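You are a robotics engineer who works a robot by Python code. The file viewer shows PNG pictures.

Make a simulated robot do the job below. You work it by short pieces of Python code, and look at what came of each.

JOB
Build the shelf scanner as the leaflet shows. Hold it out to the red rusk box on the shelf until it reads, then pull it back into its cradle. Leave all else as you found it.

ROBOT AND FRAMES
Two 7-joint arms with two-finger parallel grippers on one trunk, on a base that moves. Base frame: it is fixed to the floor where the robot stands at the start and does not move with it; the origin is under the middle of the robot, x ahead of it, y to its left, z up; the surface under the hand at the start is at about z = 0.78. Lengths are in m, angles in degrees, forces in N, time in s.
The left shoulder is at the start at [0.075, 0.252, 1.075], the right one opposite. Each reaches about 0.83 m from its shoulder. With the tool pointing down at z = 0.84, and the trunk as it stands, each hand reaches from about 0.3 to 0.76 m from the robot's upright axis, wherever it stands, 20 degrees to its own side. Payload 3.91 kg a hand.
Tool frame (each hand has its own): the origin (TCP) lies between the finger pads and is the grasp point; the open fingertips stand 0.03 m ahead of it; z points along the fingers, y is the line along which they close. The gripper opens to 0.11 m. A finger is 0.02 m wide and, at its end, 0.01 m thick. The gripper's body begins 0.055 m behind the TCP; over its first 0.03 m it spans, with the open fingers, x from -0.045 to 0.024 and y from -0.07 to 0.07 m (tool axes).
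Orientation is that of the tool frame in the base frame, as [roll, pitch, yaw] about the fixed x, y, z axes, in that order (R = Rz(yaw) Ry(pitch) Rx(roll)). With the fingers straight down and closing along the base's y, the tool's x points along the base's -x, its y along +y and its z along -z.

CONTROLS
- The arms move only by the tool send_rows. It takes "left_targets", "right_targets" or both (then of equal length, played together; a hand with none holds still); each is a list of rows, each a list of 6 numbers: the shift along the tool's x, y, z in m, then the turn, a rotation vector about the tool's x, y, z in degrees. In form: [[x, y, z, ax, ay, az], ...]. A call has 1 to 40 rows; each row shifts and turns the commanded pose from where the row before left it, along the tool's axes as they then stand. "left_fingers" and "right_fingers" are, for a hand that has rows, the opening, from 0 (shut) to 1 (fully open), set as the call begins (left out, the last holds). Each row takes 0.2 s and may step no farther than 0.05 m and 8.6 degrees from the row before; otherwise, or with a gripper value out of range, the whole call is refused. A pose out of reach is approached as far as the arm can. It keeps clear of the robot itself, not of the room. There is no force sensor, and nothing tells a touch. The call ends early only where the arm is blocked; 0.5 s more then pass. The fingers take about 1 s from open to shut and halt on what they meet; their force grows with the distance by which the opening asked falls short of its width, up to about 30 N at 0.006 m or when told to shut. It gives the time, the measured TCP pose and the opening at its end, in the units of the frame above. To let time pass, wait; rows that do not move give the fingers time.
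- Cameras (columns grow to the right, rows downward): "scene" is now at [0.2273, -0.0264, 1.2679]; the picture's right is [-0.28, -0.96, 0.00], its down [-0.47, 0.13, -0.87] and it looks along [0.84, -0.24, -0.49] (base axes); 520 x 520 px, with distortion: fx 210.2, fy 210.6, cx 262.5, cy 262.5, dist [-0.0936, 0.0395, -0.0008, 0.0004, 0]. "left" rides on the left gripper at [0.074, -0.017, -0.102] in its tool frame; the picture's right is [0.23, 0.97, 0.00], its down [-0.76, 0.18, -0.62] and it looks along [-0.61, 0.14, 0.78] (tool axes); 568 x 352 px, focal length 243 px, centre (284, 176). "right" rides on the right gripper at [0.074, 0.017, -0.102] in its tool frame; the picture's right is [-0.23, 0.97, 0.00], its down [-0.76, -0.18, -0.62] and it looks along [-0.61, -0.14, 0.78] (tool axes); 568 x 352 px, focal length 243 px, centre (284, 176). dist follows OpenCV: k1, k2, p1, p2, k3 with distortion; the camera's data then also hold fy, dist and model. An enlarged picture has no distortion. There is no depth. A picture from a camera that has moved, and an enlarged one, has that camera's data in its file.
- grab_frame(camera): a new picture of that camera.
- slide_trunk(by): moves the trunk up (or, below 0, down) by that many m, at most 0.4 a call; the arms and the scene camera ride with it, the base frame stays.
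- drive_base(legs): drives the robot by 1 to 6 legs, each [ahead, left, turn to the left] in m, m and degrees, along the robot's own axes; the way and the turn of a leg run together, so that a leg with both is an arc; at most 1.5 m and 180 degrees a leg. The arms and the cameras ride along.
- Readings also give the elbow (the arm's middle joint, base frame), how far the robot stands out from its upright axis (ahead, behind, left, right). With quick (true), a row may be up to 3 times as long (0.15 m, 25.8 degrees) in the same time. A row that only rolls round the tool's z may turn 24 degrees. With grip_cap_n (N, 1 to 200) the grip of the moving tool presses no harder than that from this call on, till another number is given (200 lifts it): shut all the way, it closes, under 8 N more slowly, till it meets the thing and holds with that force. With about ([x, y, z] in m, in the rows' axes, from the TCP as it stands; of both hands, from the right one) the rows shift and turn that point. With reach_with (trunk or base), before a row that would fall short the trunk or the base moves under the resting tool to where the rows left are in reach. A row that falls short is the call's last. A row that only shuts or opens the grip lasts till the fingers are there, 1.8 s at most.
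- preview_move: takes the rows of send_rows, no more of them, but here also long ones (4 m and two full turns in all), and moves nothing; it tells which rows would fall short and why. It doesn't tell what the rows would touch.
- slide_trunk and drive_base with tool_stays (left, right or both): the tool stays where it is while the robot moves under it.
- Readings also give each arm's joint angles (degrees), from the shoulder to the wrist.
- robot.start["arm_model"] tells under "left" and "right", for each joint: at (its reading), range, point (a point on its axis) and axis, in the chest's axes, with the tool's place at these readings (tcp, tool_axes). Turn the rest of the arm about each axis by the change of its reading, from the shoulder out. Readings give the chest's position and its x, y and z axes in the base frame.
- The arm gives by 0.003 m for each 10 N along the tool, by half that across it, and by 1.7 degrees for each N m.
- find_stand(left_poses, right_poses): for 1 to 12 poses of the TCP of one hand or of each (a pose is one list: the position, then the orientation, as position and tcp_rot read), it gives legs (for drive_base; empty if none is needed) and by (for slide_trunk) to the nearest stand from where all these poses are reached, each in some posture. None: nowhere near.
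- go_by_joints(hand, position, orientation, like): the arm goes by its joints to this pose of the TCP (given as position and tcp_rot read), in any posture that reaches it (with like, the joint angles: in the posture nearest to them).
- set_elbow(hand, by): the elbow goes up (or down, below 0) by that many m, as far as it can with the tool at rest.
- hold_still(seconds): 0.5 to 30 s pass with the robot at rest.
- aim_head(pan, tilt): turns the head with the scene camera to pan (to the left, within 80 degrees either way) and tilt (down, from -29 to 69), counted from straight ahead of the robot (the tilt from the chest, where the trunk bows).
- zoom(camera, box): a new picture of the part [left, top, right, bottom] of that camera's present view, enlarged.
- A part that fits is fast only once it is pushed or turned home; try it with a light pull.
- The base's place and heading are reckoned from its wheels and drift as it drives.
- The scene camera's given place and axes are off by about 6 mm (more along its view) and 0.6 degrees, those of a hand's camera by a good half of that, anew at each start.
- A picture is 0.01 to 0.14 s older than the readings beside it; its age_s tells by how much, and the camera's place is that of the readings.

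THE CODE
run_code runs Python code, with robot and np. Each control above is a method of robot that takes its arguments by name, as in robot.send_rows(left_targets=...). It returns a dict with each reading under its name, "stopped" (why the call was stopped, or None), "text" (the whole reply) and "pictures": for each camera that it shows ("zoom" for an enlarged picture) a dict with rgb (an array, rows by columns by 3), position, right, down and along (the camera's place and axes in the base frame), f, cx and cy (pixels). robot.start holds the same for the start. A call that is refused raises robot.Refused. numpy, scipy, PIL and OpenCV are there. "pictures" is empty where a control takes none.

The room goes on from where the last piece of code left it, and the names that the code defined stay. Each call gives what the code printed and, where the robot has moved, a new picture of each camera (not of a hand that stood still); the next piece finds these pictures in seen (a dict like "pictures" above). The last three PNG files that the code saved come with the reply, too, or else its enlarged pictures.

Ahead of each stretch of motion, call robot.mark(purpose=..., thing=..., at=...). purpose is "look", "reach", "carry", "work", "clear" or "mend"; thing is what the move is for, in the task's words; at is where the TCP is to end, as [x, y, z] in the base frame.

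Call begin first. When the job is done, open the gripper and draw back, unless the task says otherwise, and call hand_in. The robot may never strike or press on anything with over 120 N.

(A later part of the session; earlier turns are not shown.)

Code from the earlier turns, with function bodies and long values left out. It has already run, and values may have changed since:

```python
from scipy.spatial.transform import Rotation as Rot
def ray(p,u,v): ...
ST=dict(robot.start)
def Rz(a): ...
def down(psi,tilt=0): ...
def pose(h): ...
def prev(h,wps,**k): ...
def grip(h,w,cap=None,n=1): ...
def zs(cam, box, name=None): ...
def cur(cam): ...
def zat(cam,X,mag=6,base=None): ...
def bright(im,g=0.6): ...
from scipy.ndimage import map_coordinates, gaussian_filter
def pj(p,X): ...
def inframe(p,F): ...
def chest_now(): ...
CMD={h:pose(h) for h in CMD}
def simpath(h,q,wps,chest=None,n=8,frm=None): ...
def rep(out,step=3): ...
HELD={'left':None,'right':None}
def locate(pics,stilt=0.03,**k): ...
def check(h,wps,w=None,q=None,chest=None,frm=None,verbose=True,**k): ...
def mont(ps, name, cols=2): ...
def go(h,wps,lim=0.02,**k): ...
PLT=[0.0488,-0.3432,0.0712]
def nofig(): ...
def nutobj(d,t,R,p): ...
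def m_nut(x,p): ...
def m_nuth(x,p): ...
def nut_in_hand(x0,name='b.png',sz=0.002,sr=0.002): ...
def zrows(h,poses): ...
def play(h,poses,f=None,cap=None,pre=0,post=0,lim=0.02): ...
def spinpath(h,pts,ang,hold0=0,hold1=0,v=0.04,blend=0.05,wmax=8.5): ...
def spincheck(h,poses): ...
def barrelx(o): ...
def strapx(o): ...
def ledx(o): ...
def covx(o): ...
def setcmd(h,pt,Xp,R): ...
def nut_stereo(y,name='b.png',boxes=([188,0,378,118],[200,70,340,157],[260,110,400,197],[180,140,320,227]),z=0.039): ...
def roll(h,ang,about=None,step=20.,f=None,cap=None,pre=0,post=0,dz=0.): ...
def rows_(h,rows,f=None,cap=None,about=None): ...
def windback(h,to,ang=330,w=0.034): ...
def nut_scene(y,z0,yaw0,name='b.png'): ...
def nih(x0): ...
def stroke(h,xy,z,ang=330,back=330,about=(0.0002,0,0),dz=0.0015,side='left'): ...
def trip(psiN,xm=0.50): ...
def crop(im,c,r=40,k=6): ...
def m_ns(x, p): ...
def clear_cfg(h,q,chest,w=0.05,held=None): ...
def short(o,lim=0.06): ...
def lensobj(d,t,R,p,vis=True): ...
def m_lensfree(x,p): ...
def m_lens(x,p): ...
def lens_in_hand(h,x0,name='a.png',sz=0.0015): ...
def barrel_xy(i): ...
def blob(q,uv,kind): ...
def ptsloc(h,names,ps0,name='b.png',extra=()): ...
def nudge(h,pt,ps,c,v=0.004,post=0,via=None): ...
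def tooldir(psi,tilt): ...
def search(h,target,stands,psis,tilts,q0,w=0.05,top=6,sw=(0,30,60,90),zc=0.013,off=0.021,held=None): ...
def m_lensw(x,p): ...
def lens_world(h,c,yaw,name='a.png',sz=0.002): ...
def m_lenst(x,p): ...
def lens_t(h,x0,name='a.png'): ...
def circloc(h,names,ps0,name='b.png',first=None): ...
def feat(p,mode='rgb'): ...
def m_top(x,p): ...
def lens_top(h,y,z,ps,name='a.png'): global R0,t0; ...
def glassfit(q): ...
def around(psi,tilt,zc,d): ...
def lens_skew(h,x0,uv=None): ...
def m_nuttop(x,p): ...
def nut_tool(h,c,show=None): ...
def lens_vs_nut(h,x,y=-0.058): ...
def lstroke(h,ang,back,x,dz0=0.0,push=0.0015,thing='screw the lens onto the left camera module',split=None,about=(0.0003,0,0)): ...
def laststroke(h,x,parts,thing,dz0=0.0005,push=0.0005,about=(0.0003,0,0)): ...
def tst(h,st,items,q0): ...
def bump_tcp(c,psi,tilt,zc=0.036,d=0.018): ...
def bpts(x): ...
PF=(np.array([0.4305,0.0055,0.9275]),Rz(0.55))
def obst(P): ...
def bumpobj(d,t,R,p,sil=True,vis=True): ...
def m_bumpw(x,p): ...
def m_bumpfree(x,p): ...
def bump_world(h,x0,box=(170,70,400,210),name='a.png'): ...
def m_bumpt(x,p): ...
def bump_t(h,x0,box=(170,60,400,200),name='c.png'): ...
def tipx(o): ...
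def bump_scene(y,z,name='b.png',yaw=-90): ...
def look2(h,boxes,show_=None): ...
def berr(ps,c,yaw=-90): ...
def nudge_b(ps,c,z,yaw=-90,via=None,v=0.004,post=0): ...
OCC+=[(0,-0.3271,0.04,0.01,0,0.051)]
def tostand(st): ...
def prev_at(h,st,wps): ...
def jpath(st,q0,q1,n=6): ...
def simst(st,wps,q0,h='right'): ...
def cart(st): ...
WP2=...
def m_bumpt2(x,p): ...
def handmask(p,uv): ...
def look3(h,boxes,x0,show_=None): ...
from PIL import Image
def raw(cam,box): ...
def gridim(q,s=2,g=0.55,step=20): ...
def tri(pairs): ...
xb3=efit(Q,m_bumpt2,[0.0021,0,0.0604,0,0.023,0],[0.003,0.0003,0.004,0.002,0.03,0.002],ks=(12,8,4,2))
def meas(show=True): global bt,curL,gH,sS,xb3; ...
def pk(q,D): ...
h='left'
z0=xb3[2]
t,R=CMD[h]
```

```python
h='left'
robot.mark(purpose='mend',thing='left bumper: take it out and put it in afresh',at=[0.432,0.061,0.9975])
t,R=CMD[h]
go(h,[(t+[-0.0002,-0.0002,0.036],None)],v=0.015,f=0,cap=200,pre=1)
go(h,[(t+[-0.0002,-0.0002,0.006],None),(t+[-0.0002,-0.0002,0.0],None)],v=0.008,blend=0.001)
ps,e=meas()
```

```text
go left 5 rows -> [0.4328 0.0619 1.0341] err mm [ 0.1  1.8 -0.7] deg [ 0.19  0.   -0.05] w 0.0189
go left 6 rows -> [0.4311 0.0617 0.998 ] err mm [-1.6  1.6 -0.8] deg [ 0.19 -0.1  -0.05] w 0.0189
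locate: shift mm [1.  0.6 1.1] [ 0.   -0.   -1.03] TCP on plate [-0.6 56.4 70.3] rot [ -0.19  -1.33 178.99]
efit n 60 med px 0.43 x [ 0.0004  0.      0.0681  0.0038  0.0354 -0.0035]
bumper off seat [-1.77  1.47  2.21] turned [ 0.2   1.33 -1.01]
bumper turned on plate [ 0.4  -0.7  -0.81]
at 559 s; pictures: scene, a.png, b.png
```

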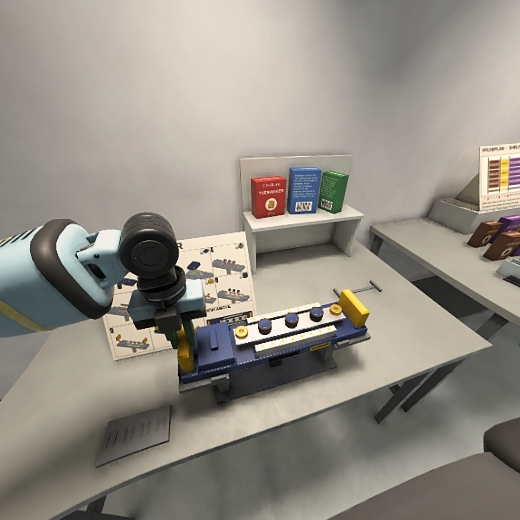

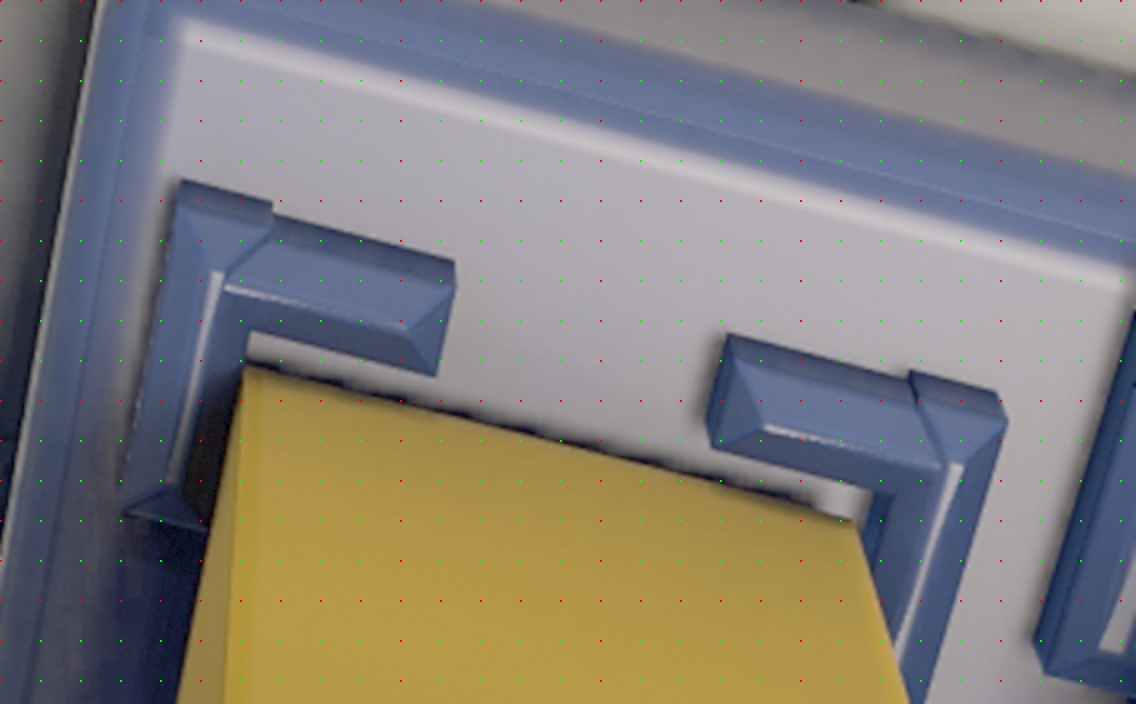

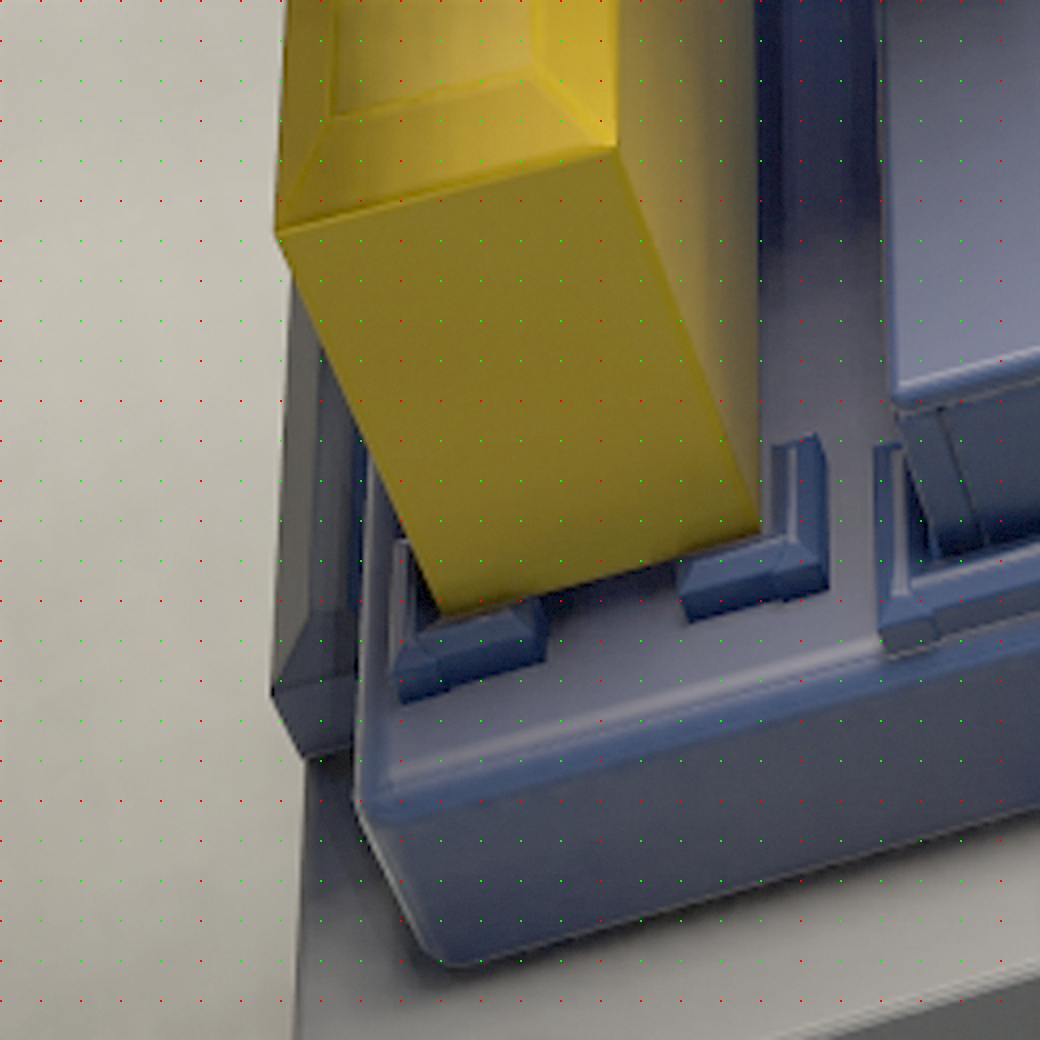

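```python
h='left'
robot.mark(purpose='work',thing='press the left bumper home',at=[0.4315,0.061,0.9955])
t,R=CMD[h]
go(h,[(t+[0,-0.0003,-0.0045],None)],v=0.003,post=1)
ps,e=meas()
```

```text
go left 4 rows -> [0.4321 0.0616 0.9961] err mm [-0.6  1.8  1.8] deg [ 0.19  0.   -0.05] w 0.0189
locate: shift mm [-2.4 -0.4  0.2] [-0.   -0.    0.37] TCP on plate [-3.3 55.4 68. ] rot [  -0.17   -1.44 -179.64]
efit n 60 med px 0.37 x [ 0.0005  0.      0.0681  0.0038  0.0362 -0.0033]
bumper off seat [-4.58  0.42 -0.04] turned [0.16 1.44 0.36]
bumper turned on plate [ 0.39 -0.63  0.54]
at 560 s; pictures: scene, a.png, b.png
```

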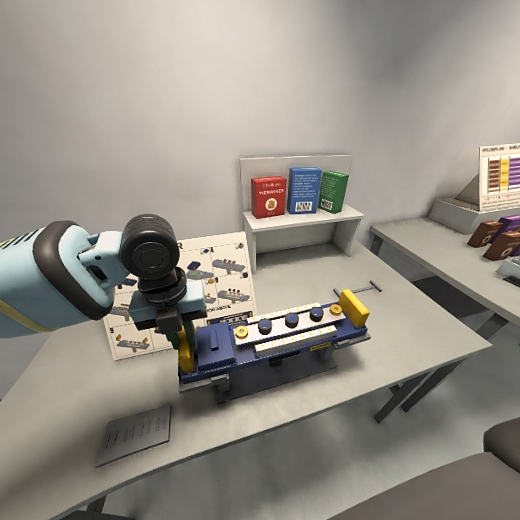

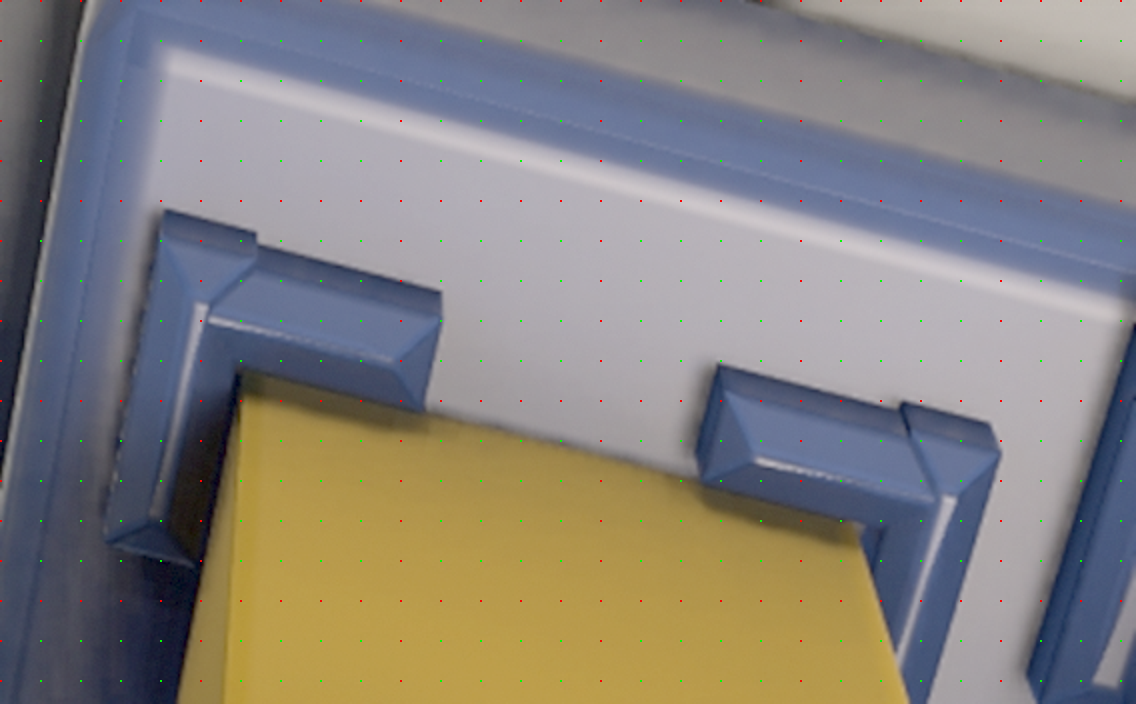

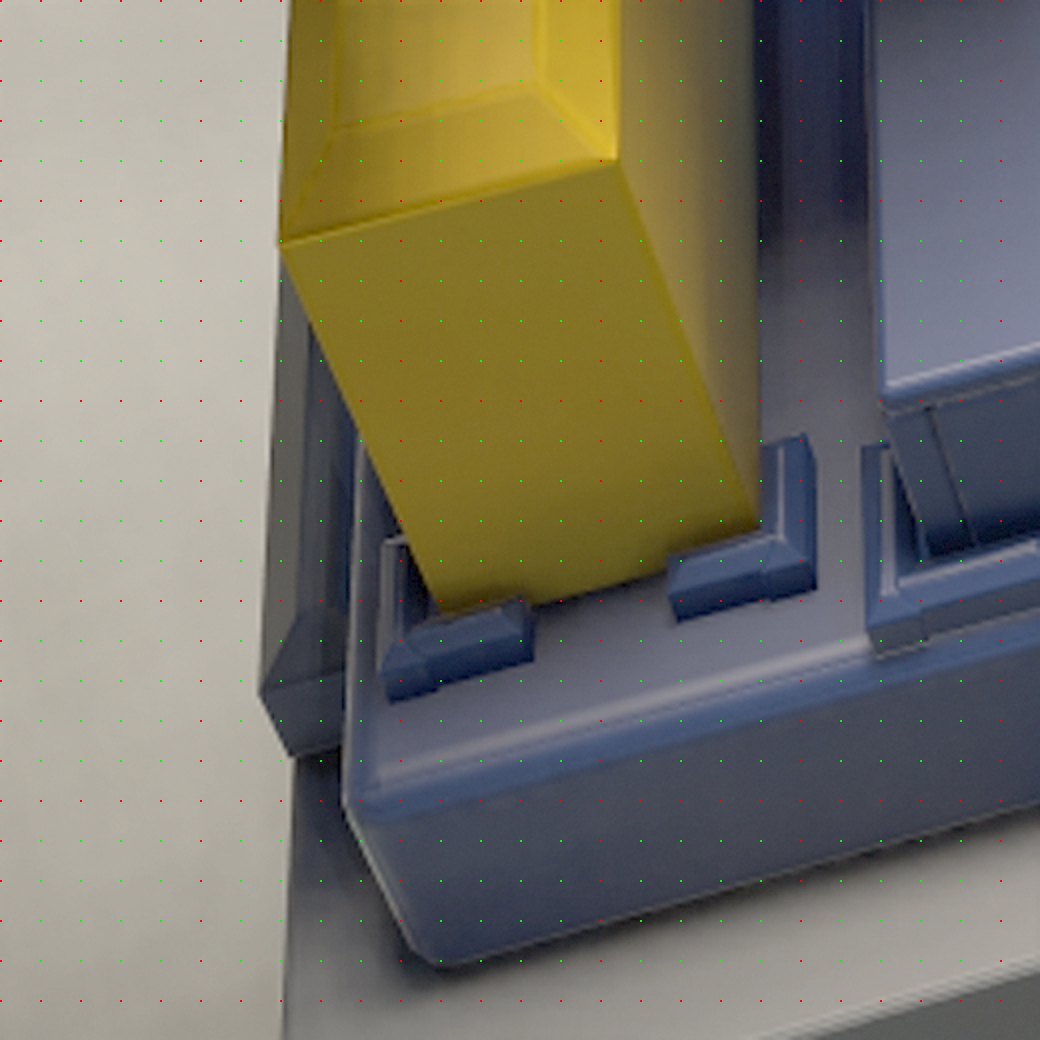

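```python
h='left'
t,R=CMD[h]
go(h,[(t+[0.0004,0,-0.009],None)],v=0.004,post=1)
robot.mark(purpose='clear',thing='left bumper',at=[0.30,0.32,1.08])
go(h,[(t+[0.0004,0,-0.0005],None)],v=0.006)
grip(h,0.036,cap=200)
gH=zs('left',[268,30,326,66]); sS=zat('scene',PF[0]+PF[1]@[-0.04,0.055,0.022],mag=17)
gridim(gH).save('a.png'); gridim(sS).save('b.png')
t,R=CMD[h]
print(prev(h,[(t+[0,0,0.06],None),(np.array([0.31,0.33,1.08]),down(150))],frm=CMD[h],v=0.045,blend=0.04))
```

```text
go left 5 rows -> [0.4321 0.0616 0.9961] err mm [-1.   1.8 10.8] deg [ 0.09  0.   -0.05] w 0.0189
go left 3 rows -> [0.4321 0.0616 0.9961] err mm [-1.   1.8  2.3] deg [ 0.2  -0.2  -0.05] w 0.0189
grip left 0.036 [0.4326, 0.0607, 0.9926] None
9 rows: every row is in reach
{'stopped': None, 'text': 'every row is in reach', 'every row is in reach': '', 'pictures': {}}
at 563 s; pictures: scene, left, a.png, b.png
```

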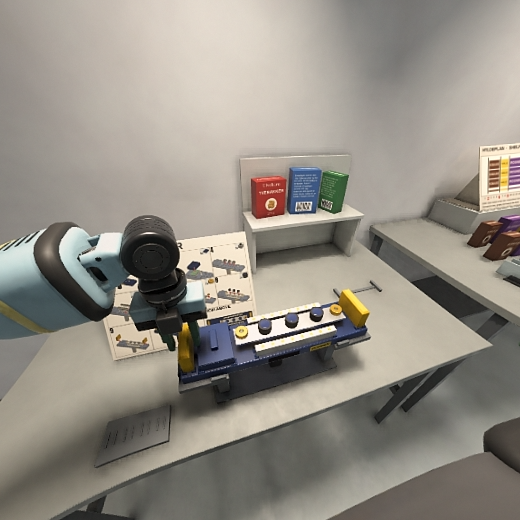

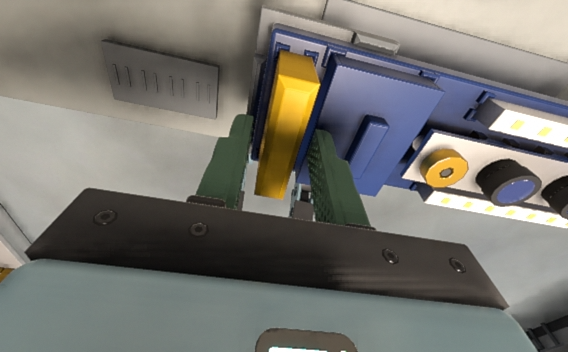

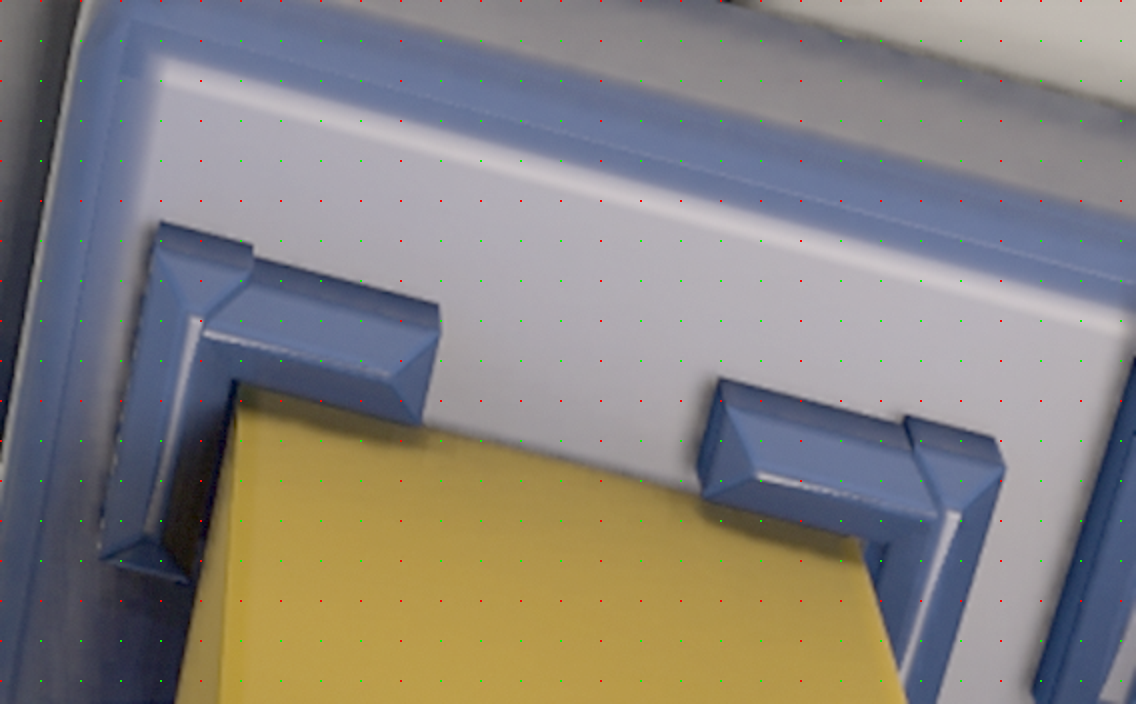

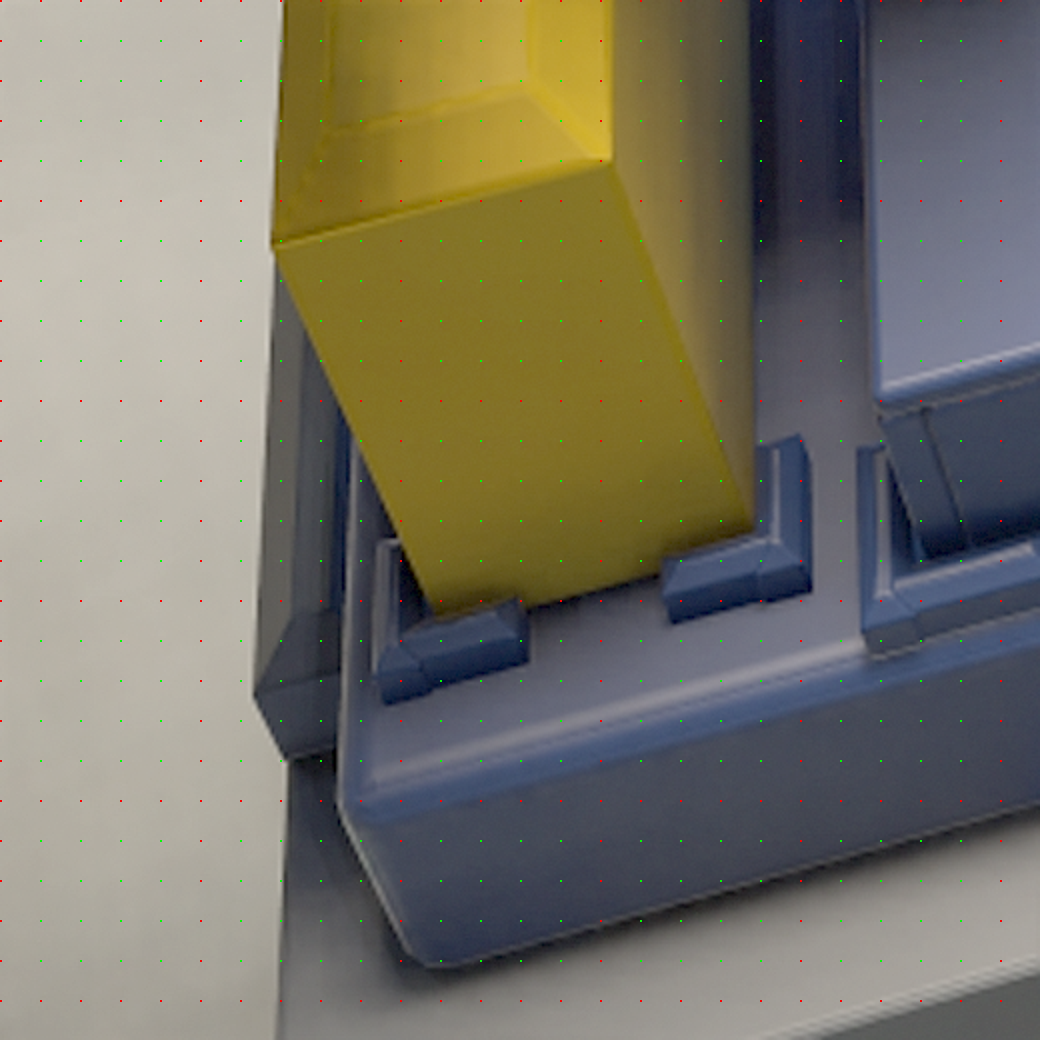

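```python
h='left'
HELD['left']=None; OCC+=[(0,0.0551,0.041,0.01,0,0.051)]
t,R=CMD[h]
go(h,[(t+[0,0,0.06],None),(np.array([0.31,0.33,1.08]),down(150))],v=0.045,blend=0.04)
print(ST['left_joint angles'],ST['left_elbow'],ST['right_joint angles'],ST['chest position'])
a=zs('scene',[165,270,385,410]); mont([bright(a['rgb'],0.7)],'a.png')
Image.fromarray(bright(zs('scene',[235,320,315,400])['rgb'],0.45)).resize((1040,1040),Image.BICUBIC).save('b.png')
```

```text
go left 9 rows -> [0.3105 0.3334 1.0824] err mm [0.5 3.4 2.4] deg [-0.19 -0.12  0.1 ] w 0.036
[122.1, 75.3, -68.3, 131.3, 109.8, -108.9, -150.0] [0.1413, 0.5646, 1.1607] [139.7, 110.0, -88.0, 132.5, 100.6, -113.1, -20.3] [0.011, 0.0014, 1.1488]
at 565 s; pictures: scene, left, a.png, b.png
```

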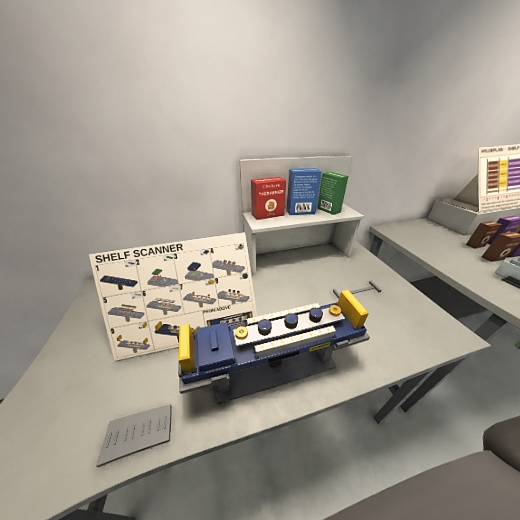

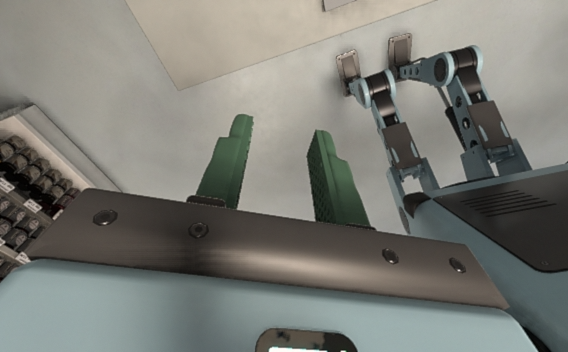

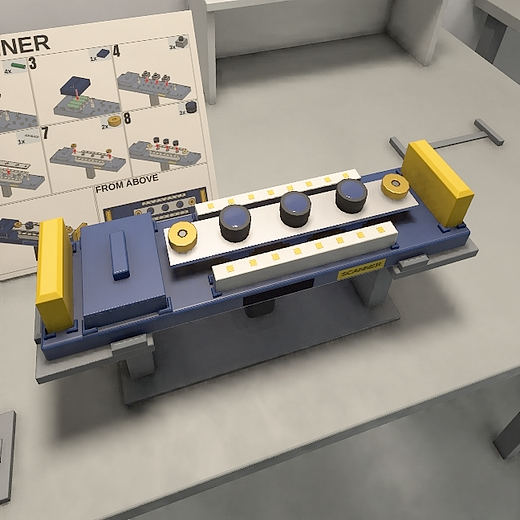

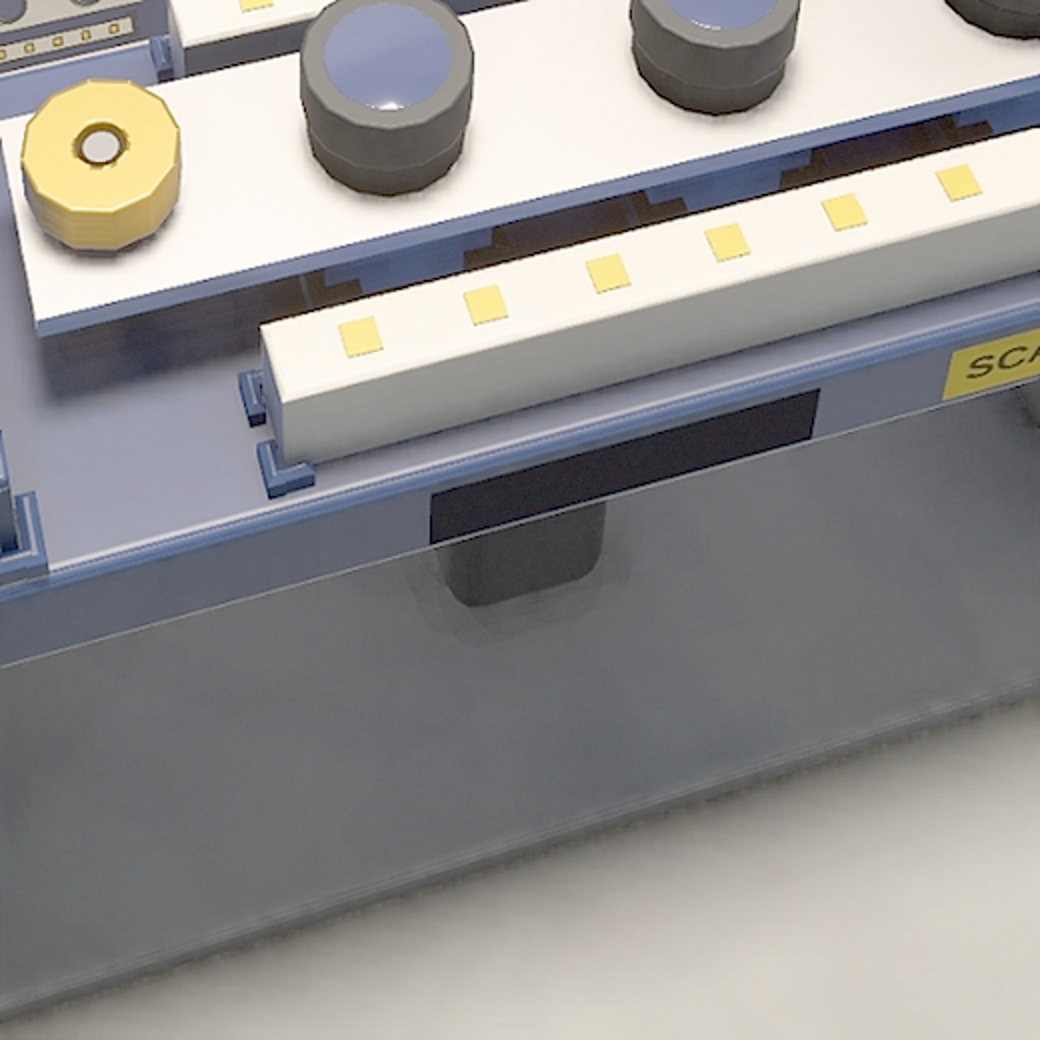

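```python
Sa=[zat('scene',PF[0]+PF[1]@c,mag=7) for c in([-0.03,-0.29,0.01],[0,-0.12,0.02],[0,-0.03,0.01],[0,-0.20,0.01],[-0.02,0.04,0.01])]
locate(Sa,sp=0.003,stilt=0.1,syaw=0.8)
def edgeoff(a,b,n,rng=0.0013,q=None):
    a,b,n=[np.array(v,float)/1000 for v in(a,b,n)]; n=n/np.linalg.norm(n)
    if q is None: q=inframe(zat('scene',PF[0]+PF[1]@((a+b)/2),mag=8),PF)
    s=np.arange(-rng,rng+1e-9,0.00005); L=np.linspace(0,1,25); I=np.asarray(q['rgb'],float)**0.6
    pr=[]
    for o in s:
        uv=pj(q,a+L[:,None]*(b-a)+o*n); pr.append([map_coordinates(I[...,c],[uv[:,1],uv[:,0]],order=3,prefilter=False).mean() for c in range(3)])
    g=np.linalg.norm(np.gradient(np.array(pr),axis=0),axis=1); j=np.argmax(g); k=(np.abs(s-s[j])<0.00031); w=np.maximum(g[k]-0.5*g[j],0)
    return round(float((s[k]*w).sum()/w.sum()*1000),2)
def seatcheck(nm,cx,cy,hx,hy,H,side):
    # near face (x) and the face toward the camera (y), at the foot and high up, against the guides' feet
    r={}
    r['near foot']=edgeoff([cx-hx,cy-min(3,hy),0],[cx-hx,cy+min(3,hy),0],[1,0,0]) if hy<12 else edgeoff([cx-hx,cy-15,0],[cx-hx,cy+15,0],[1,0,0])
    r['guide x']=[edgeoff([cx-hx-3.4,cy+s*(hy-4.5),0],[cx-hx-3.4,cy+s*(hy-0.5),0],[1,0,0]) for s in(1,-1)]
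    r['corner lines y']=[edgeoff([cx-hx,cy+s*hy,8],[cx-hx,cy+s*hy,H-2],[0,1,0]) for s in(1,-1)]
    r['guide arm ends y']=[edgeoff([cx-hx-3.4,cy+s*(hy-5.5),0.5],[cx-hx-3.4,cy+s*(hy-5.5),3],[0,1,0]) for s in(1,-1)]
    print(nm,r)
seatcheck('left bumper',0,55.0,40.8,10,47,1); seatcheck('right bumper',0,-327.0,40.8,10,47,1)
seatcheck('near bar',-36,-168,7,90,19,1)
ims=[bright(zat('scene',PF[0]+PF[1]@np.array(c)/1000,mag=22)['rgb'],0.55) for c in([-41,-327,5],[-40,-80,5],[-40,-256,5],[36,-80,5])]
mont(ims,'a.png')
```

```text
locate: shift mm [0.1 0.4 1.1] [-0.   -0.01 -0.  ] TCP on plate [-266.   -26.6  401.7] rot [-55.09   0.    74.16]
left bumper {'near foot': 0.59, 'guide x': [0.13, 0.22], 'corner lines y': [-0.05, 0.03], 'guide arm ends y': [-0.17, 0.04]}
right bumper {'near foot': 0.05, 'guide x': [-0.32, -0.33], 'corner lines y': [-0.18, -0.06], 'guide arm ends y': [0.69, 0.48]}
near bar {'near foot': -0.46, 'guide x': [-0.76, -0.94], 'corner lines y': [0.17, -0.55], 'guide arm ends y': [1.11, -1.06]}
at 565 s; pictures: a.png
```

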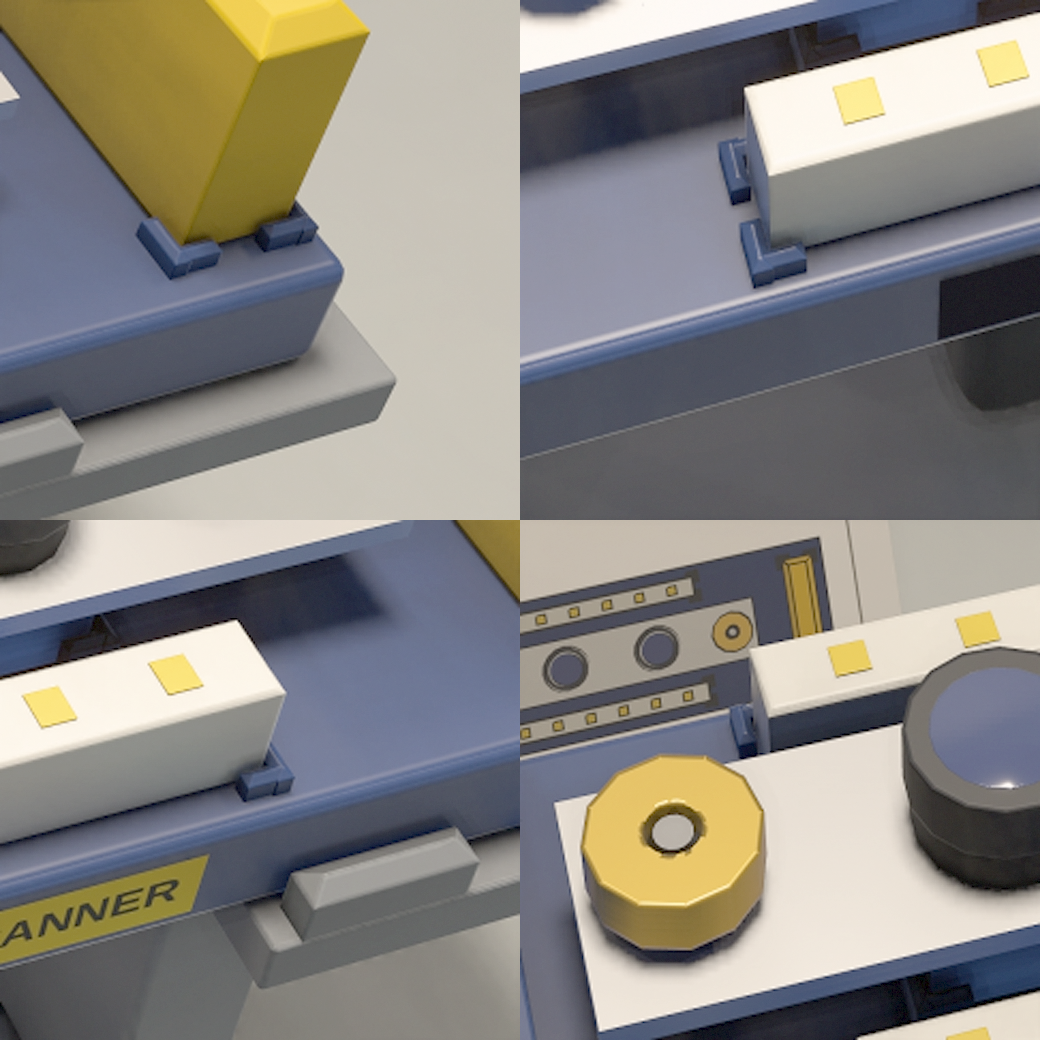

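```python
h='right'; print(pose(h),CMD[h][0],ST['robot x, y, heading'])
st=tuple(ST['robot x, y, heading'])
HY=float((PF[0]+PF[1]@[0,-0.136,0])[1]); print('handle',PF[0]+PF[1]@[0,-0.136,0])
ap=[(np.array(t,float),R) for t,R in cart(st)]; ap[-1]=(np.array([0.335,HY-0.001,0.892]),down(180.5,90))
CMD[h]=pose(h)
prev(h,ap,frm=CMD[h],v=0.045,blend=0.06)
b=check(h,ap,w=0.06,blend=0.06)
print(prev_at(h,st,ap+WP2+WP2[-2::-1]+[ap[-1]]))
rep(simpath(h,np.array(ST['right_joint angles']),ap+[(np.array(t,float),R) for t,R in WP2],chest=chest_now()),3)
```

```text
(array([ 0.2152, -0.4869,  1.0421]), array([[-0.7132, -0.7009, -0.0038],
       [-0.7009,  0.7132, -0.0061],
       [ 0.007 , -0.0017, -1.    ]])) [ 0.2148 -0.4847  1.0428] [-0.0322, 0.0021, -0.1]
handle [ 0.4351 -0.1308  0.9275]
30 rows: every row is in reach
right ik err 0.000 end q [  81   33 -120  136  -53 -114  -82] | hand-scanner 0.008, hand-table 0.063
every row is in reach
[ 0.257 -0.507  1.024] e0.000 clr 0.608 [ 137  103  -93  128   90 -111  -44] elb [-0.018 -0.581  1.122]
[ 0.299 -0.529  1.006] e0.000 clr 0.575 [ 134   98  -96  124   79 -106  -68] elb [ 0.01  -0.584  1.132]
[ 0.333 -0.544  0.986] e0.000 clr 0.561 [131  98 -99 125  66 -95 -86] elb [ 0.011 -0.584  1.131]
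[ 0.36  -0.552  0.963] e0.000 clr 0.569 [ 127  102 -104  129   49  -77 -100] elb [-0.011 -0.582  1.126]
[ 0.375 -0.548  0.937] e0.000 clr 0.598 [ 123  107 -113  130   27  -53 -104] elb [-0.045 -0.576  1.12 ]
[ 0.376 -0.53   0.909] e0.000 clr 0.644 [ 134  114 -136  126  -17  -28  -85] elb [-0.08  -0.562  1.084]
[ 0.361 -0.481  0.886] e0.000 clr 0.664 [ 126  107 -146  125  -70  -39  -42] elb [-0.051 -0.573  1.102]
[ 0.327 -0.398  0.878] e0.000 clr 0.660 [ 106   91 -146  133  -71  -70  -46] elb [ 0.035 -0.584  1.113]
[ 0.315 -0.31   0.879] e0.000 clr 0.641 [  96   69 -144  139  -66  -95  -58] elb [ 0.145 -0.555  1.069]
[ 0.315 -0.22   0.884] e0.000 clr 0.595 [  87   48 -135  140  -60 -111  -71] elb [ 0.223 -0.487  1.006]
[ 0.344 -0.138  0.892] e0.000 clr 0.534 [  83   35 -121  135  -51 -113  -79] elb [ 0.26  -0.419  0.969]
[ 0.424 -0.13   0.911] e0.000 clr 0.482 [  90   35 -113  129  -39 -103  -76] elb [ 0.279 -0.422  1.001]
[ 0.464 -0.153  0.986] e0.000 clr 0.429 [103  44 -96 137   3 -93 -85] elb [ 0.281 -0.46   1.078]
[ 0.503 -0.178  1.051] e0.000 clr 0.378 [ 117   46  -82  125   50  -87 -102] elb [ 0.278 -0.472  1.147]
[ 0.535 -0.201  1.095] e0.000 clr 0.347 [ 124   40  -78  100   80  -95 -122] elb [ 0.297 -0.444  1.184]
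[ 0.57  -0.217  1.118] e0.000 clr 0.315 [ 128   27  -79   65   94 -110 -141] elb [ 0.33  -0.377  1.208]
[ 0.6   -0.218  1.115] e0.000 clr 0.296 [ 129   19  -81   46   92 -112 -151] elb [ 0.344 -0.331  1.214]
at 565 s; pictures: scene
```

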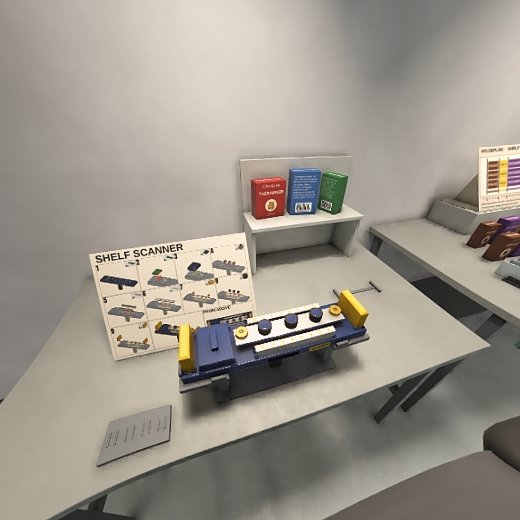

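```python
h='right'
robot.mark(purpose='reach',thing="the scanner's handle",at=[0.426,HY,0.897])
go(h,ap,v=0.045,blend=0.06,f=0.06,cap=200)
print(ST['right_joint angles'],ST['right_elbow'],ST['chest position'])
Image.fromarray(bright(cur('right')['rgb'],0.6)).resize((1136,704),Image.BICUBIC).save('a.png')
```

```text
go right 30 rows -> [ 0.334  -0.1299  0.8927] err mm [-1.   1.9  0.7] deg [-0.2  -0.02 -0.2 ] w 0.0595
[62.3, 38.6, -100.9, 135.6, -61.7, -100.1, -91.8] [0.1821, -0.439, 0.9089] [0.0111, 0.0013, 1.1483]
at 572 s; pictures: scene, right, a.png
```

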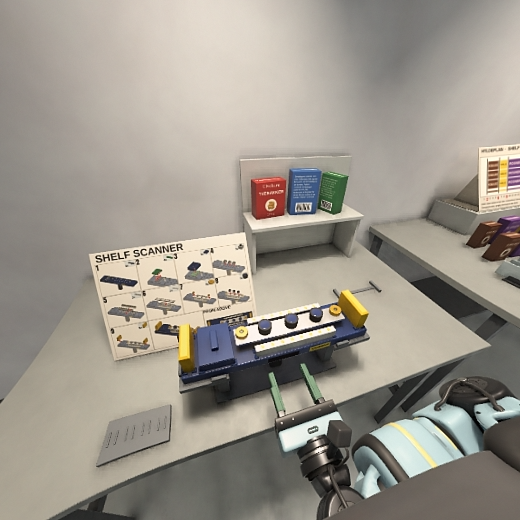

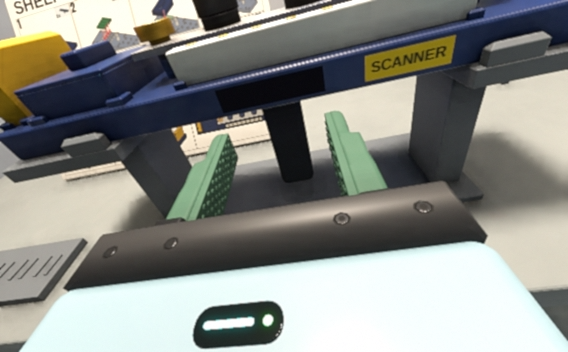

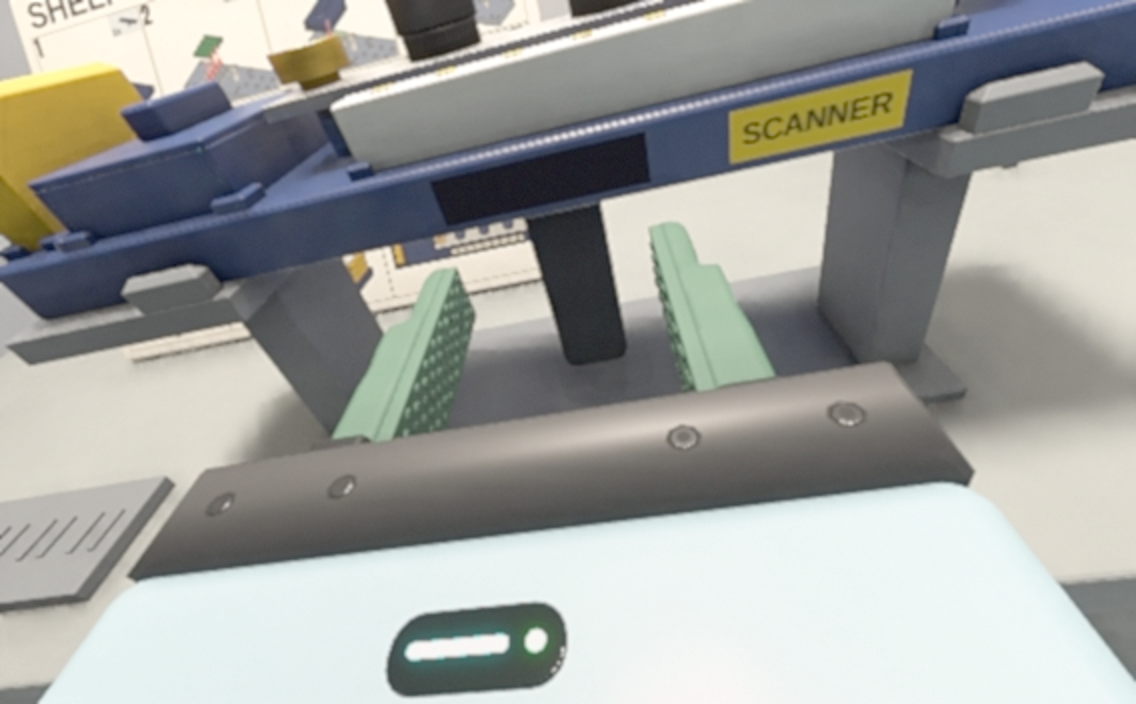

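```python
Sa=[zat('scene',PF[0]+PF[1]@c,mag=7) for c in([-0.03,-0.29,0.01],[0,-0.12,0.02],[0,-0.03,0.01],[0,-0.20,0.01],[-0.02,0.04,0.01])]
locate(Sa,sp=0.003,stilt=0.1,syaw=0.8)
sD=inframe(zs('scene',[255,335,345,425]),PF); rD=zs('right',[195,40,385,195])
gridim(sD,g=0.5).save('a.png'); gridim(rD,g=0.5).save('b.png'); print(PLT, rD['rgb'].shape)
```

```text
locate: shift mm [0.2 0.6 1. ] [-0.01 -0.01  0.01] TCP on plate [-265.7  -26.4  401.1] rot [-55.09   0.01  74.17]
[0.0492, -0.3432, 0.0712] (352, 568, 3)
at 572 s; pictures: a.png, b.png
```

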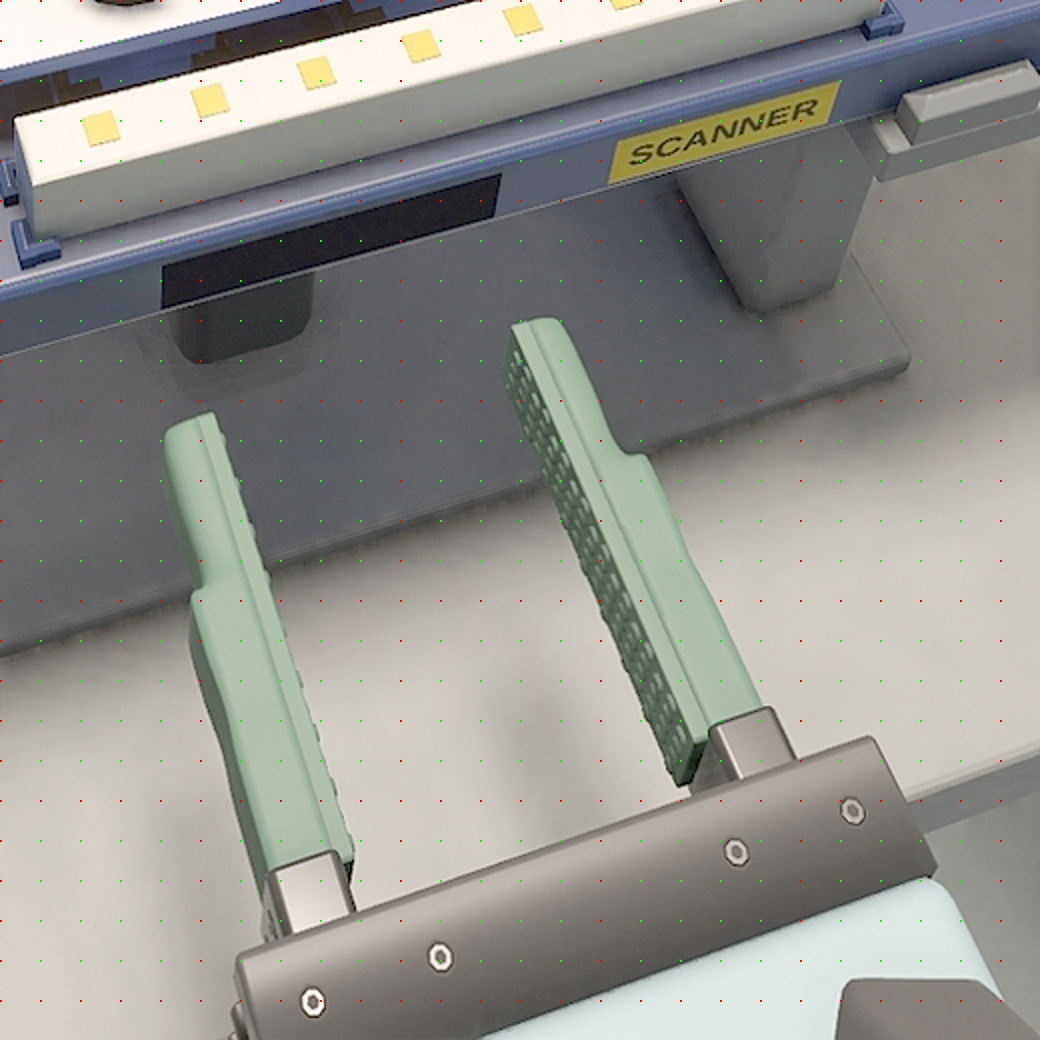

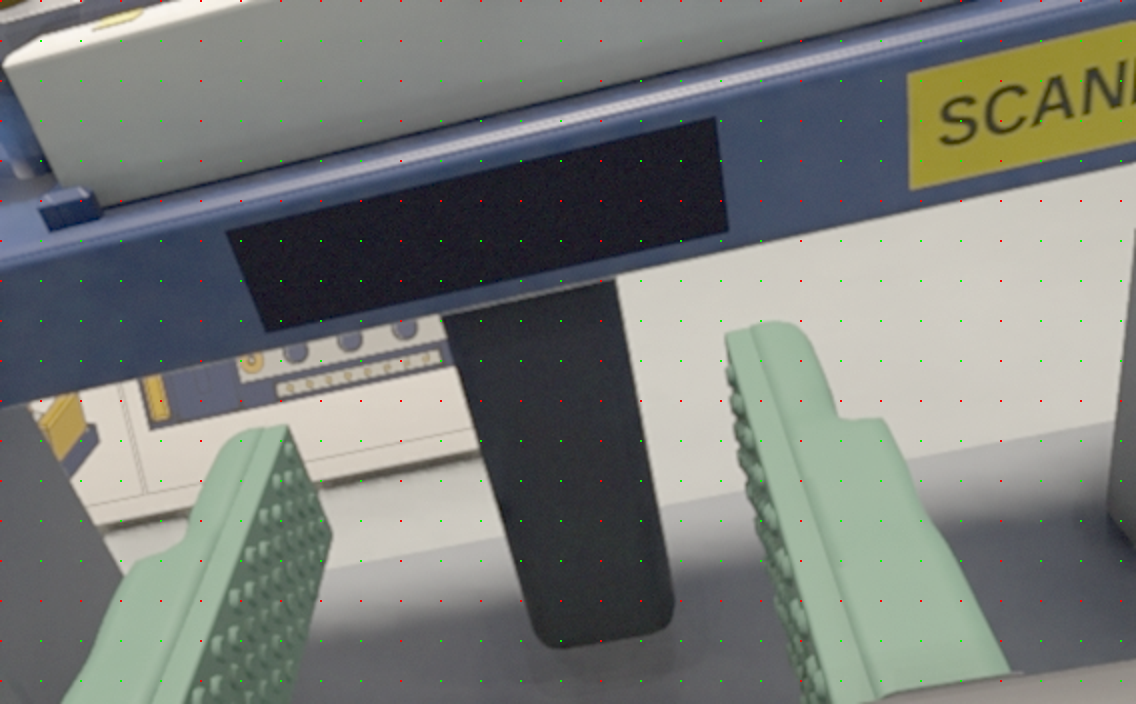

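```python
rP=inframe(rD,PF)
def onx(q,u,v,x):
    o,d=ray(q,u/2-0.5,v/2-0.5); return ((o+d*(x-o[0])/d[0])*1000).round(1)
def ony(q,u,v,y):
    o,d=ray(q,u/2-0.5,v/2-0.5); return ((o+d*(y-o[1])/d[1])*1000).round(1)
D={'disp TL':((162,266),(226,231)),'disp TR':((501,174),(716,117)),'disp BL':((162,309),(266,332)),'disp BR':((493,217),(729,232)),'label TL':((617,139),(908,72)),'label BL':((608,184),(909,190)),
 'tipL top inner':((214,412),(287,425)),'tipR top inner':((512,326),(725,334))}
for k,(a,b) in D.items(): print(k,*tri([(sD,*a),(rP,*b)]),onx(sD,*a,-0.0502),onx(rP,*b,-0.0502))
print('plate underside',onx(rP,441,316,-0.05),onx(rP,900,212,-0.05))
for xh in(-0.0175,-0.014): print('handle',xh,[onx(rP,u,v,xh) for u,v in((441,317),(614,280),(530,620),(674,600),(560,648),(650,633))])
print('handle bottom (scene)',[onx(sD,u,v,-0.0175) for u,v in((203,364),(295,338))])
t,R=pose('right'); print('TCP on plate',(PF[1].T@(t-PF[0])*1000).round(1), Rot.from_matrix(PF[1].T@R@down(180,90).T).as_rotvec(degrees=True).round(2))
print('finger root top (scene)',ony(sD,703,741,(PF[1].T@(t-PF[0]))[1]-0.03),ony(sD,681,783,(PF[1].T@(t-PF[0]))[1]-0.03),ony(sD,512,326,(PF[1].T@(t-PF[0]))[1]-0.03),ony(sD,503,381,(PF[1].T@(t-PF[0]))[1]-0.03))
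```

```text
disp TL [-52.81 -99.52  -2.38] [[-2.4, 2.8], [3.4, -3.3]] [ -50.2 -100.9   -6.5] [-50.2 -97.9  -3.4]
disp TR [ -52.61 -168.72   -2.6 ] [[-2.7, 1.4], [4.0, -2.6]] [ -50.2 -170.9   -6.8] [ -50.2 -168.4   -3.5]
disp BL [-52.93 -99.63 -17.66] [[-3.0, 3.7], [4.2, -4.1]] [ -50.2 -101.1  -21.8] [-50.2 -97.8 -19.2]
disp BR [ -52.32 -168.76  -18.24] [[-3.2, 1.8], [4.6, -2.9]] [ -50.2 -170.8  -22. ] [ -50.2 -168.3  -19.3]
label TL [ -51.77 -193.89   -2.83] [[-3.3, 1.0], [5.2, -2.8]] [ -50.2 -195.8   -5.7] [ -50.2 -193.6   -3.5]
label BL [ -52.17 -193.78  -17.95] [[-3.9, 1.4], [5.9, -3.0]] [ -50.2 -196.2  -21.6] [ -50.2 -193.5  -18.9]
tipL top inner [ -71.32 -104.2   -24.16] [[-3.3, 4.8], [5.1, -5.2]] [ -50.2 -113.2  -67.6] [-50.2 -95.2 -34.9]
tipR top inner [ -70.84 -165.18  -24.52] [[-3.3, 2.1], [5.0, -3.2]] [ -50.2 -180.3  -68. ] [ -50.2 -165.8  -34.7]
plate underside [ -50.  -124.5  -22.6] [ -50.  -192.2  -21.8]
handle -0.0175 [array([ -17.5, -118.1,  -35.8]), array([ -17.5, -150. ,  -35.8]), array([ -17.5, -117.8, -108.1]), array([ -17.5, -149.8, -109.4]), array([ -17.5, -122.6, -117.4]), array([ -17.5, -143.2, -117.5])]
handle -0.014 [array([ -14. , -117.4,  -37.2]), array([ -14. , -149.9,  -37.2]), array([ -14. , -117.1, -110.8]), array([ -14. , -149.7, -112.1]), array([ -14. , -122. , -120.3]), array([ -14. , -143. , -120.4])]
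handle bottom (scene) [array([ -17.5, -122.7, -113.5]), array([ -17.5, -145.3, -113.6])]
TCP on plate [-101.1 -134.2  -34.8] [-0.2  -0.02 -0.21]
finger root top (scene) [-147.5 -164.2  -15.9] [-146.2 -164.2  -36. ] [ -73.1 -164.2  -19.2] [ -73.8 -164.2  -38.4]
at 572 s; pictures: none, as the robot has not moved
```

```python
h='right'
t,R=CMD[h]; R2=Rz(0.2)@R
tg=t+PF[1]@[0.089,0.0002,0.0030]
robot.mark(purpose='reach',thing="the scanner's handle",at=[float(v) for v in tg])
go(h,[(t+PF[1]@[0.083,0.0002,0.0],R2),(tg,R2)],v=0.025,blend=0.004)
grip(h,0.0,cap=200)
GR=(CMD[h][0].copy(),CMD[h][1].copy()); GRm=pose(h); print(GR[0],GRm[0],ST['right_joint angles'])
refR=cur('right'); refS=cur('scene')
Image.fromarray(bright(refR['rgb'],0.6)).resize((1136,704),Image.BICUBIC).save('a.png')
mont([bright(zs('scene',[165,260,385,480])['rgb'],0.7)],'b.png')
```

```text
go right 5 rows -> [ 0.4237 -0.1309  0.8941] err mm [-0.3 -0.1 -0.9] deg [-0.04 -0.09  0.  ] w 0.0595
grip right 0.0339 [0.4242, -0.1313, 0.894] None
[ 0.424  -0.1308  0.895 ] [ 0.4242 -0.1313  0.894 ] [69.5, 39.0, -93.4, 126.4, -49.3, -89.2, -86.3]
at 574 s; pictures: scene, right, a.png, b.png
```

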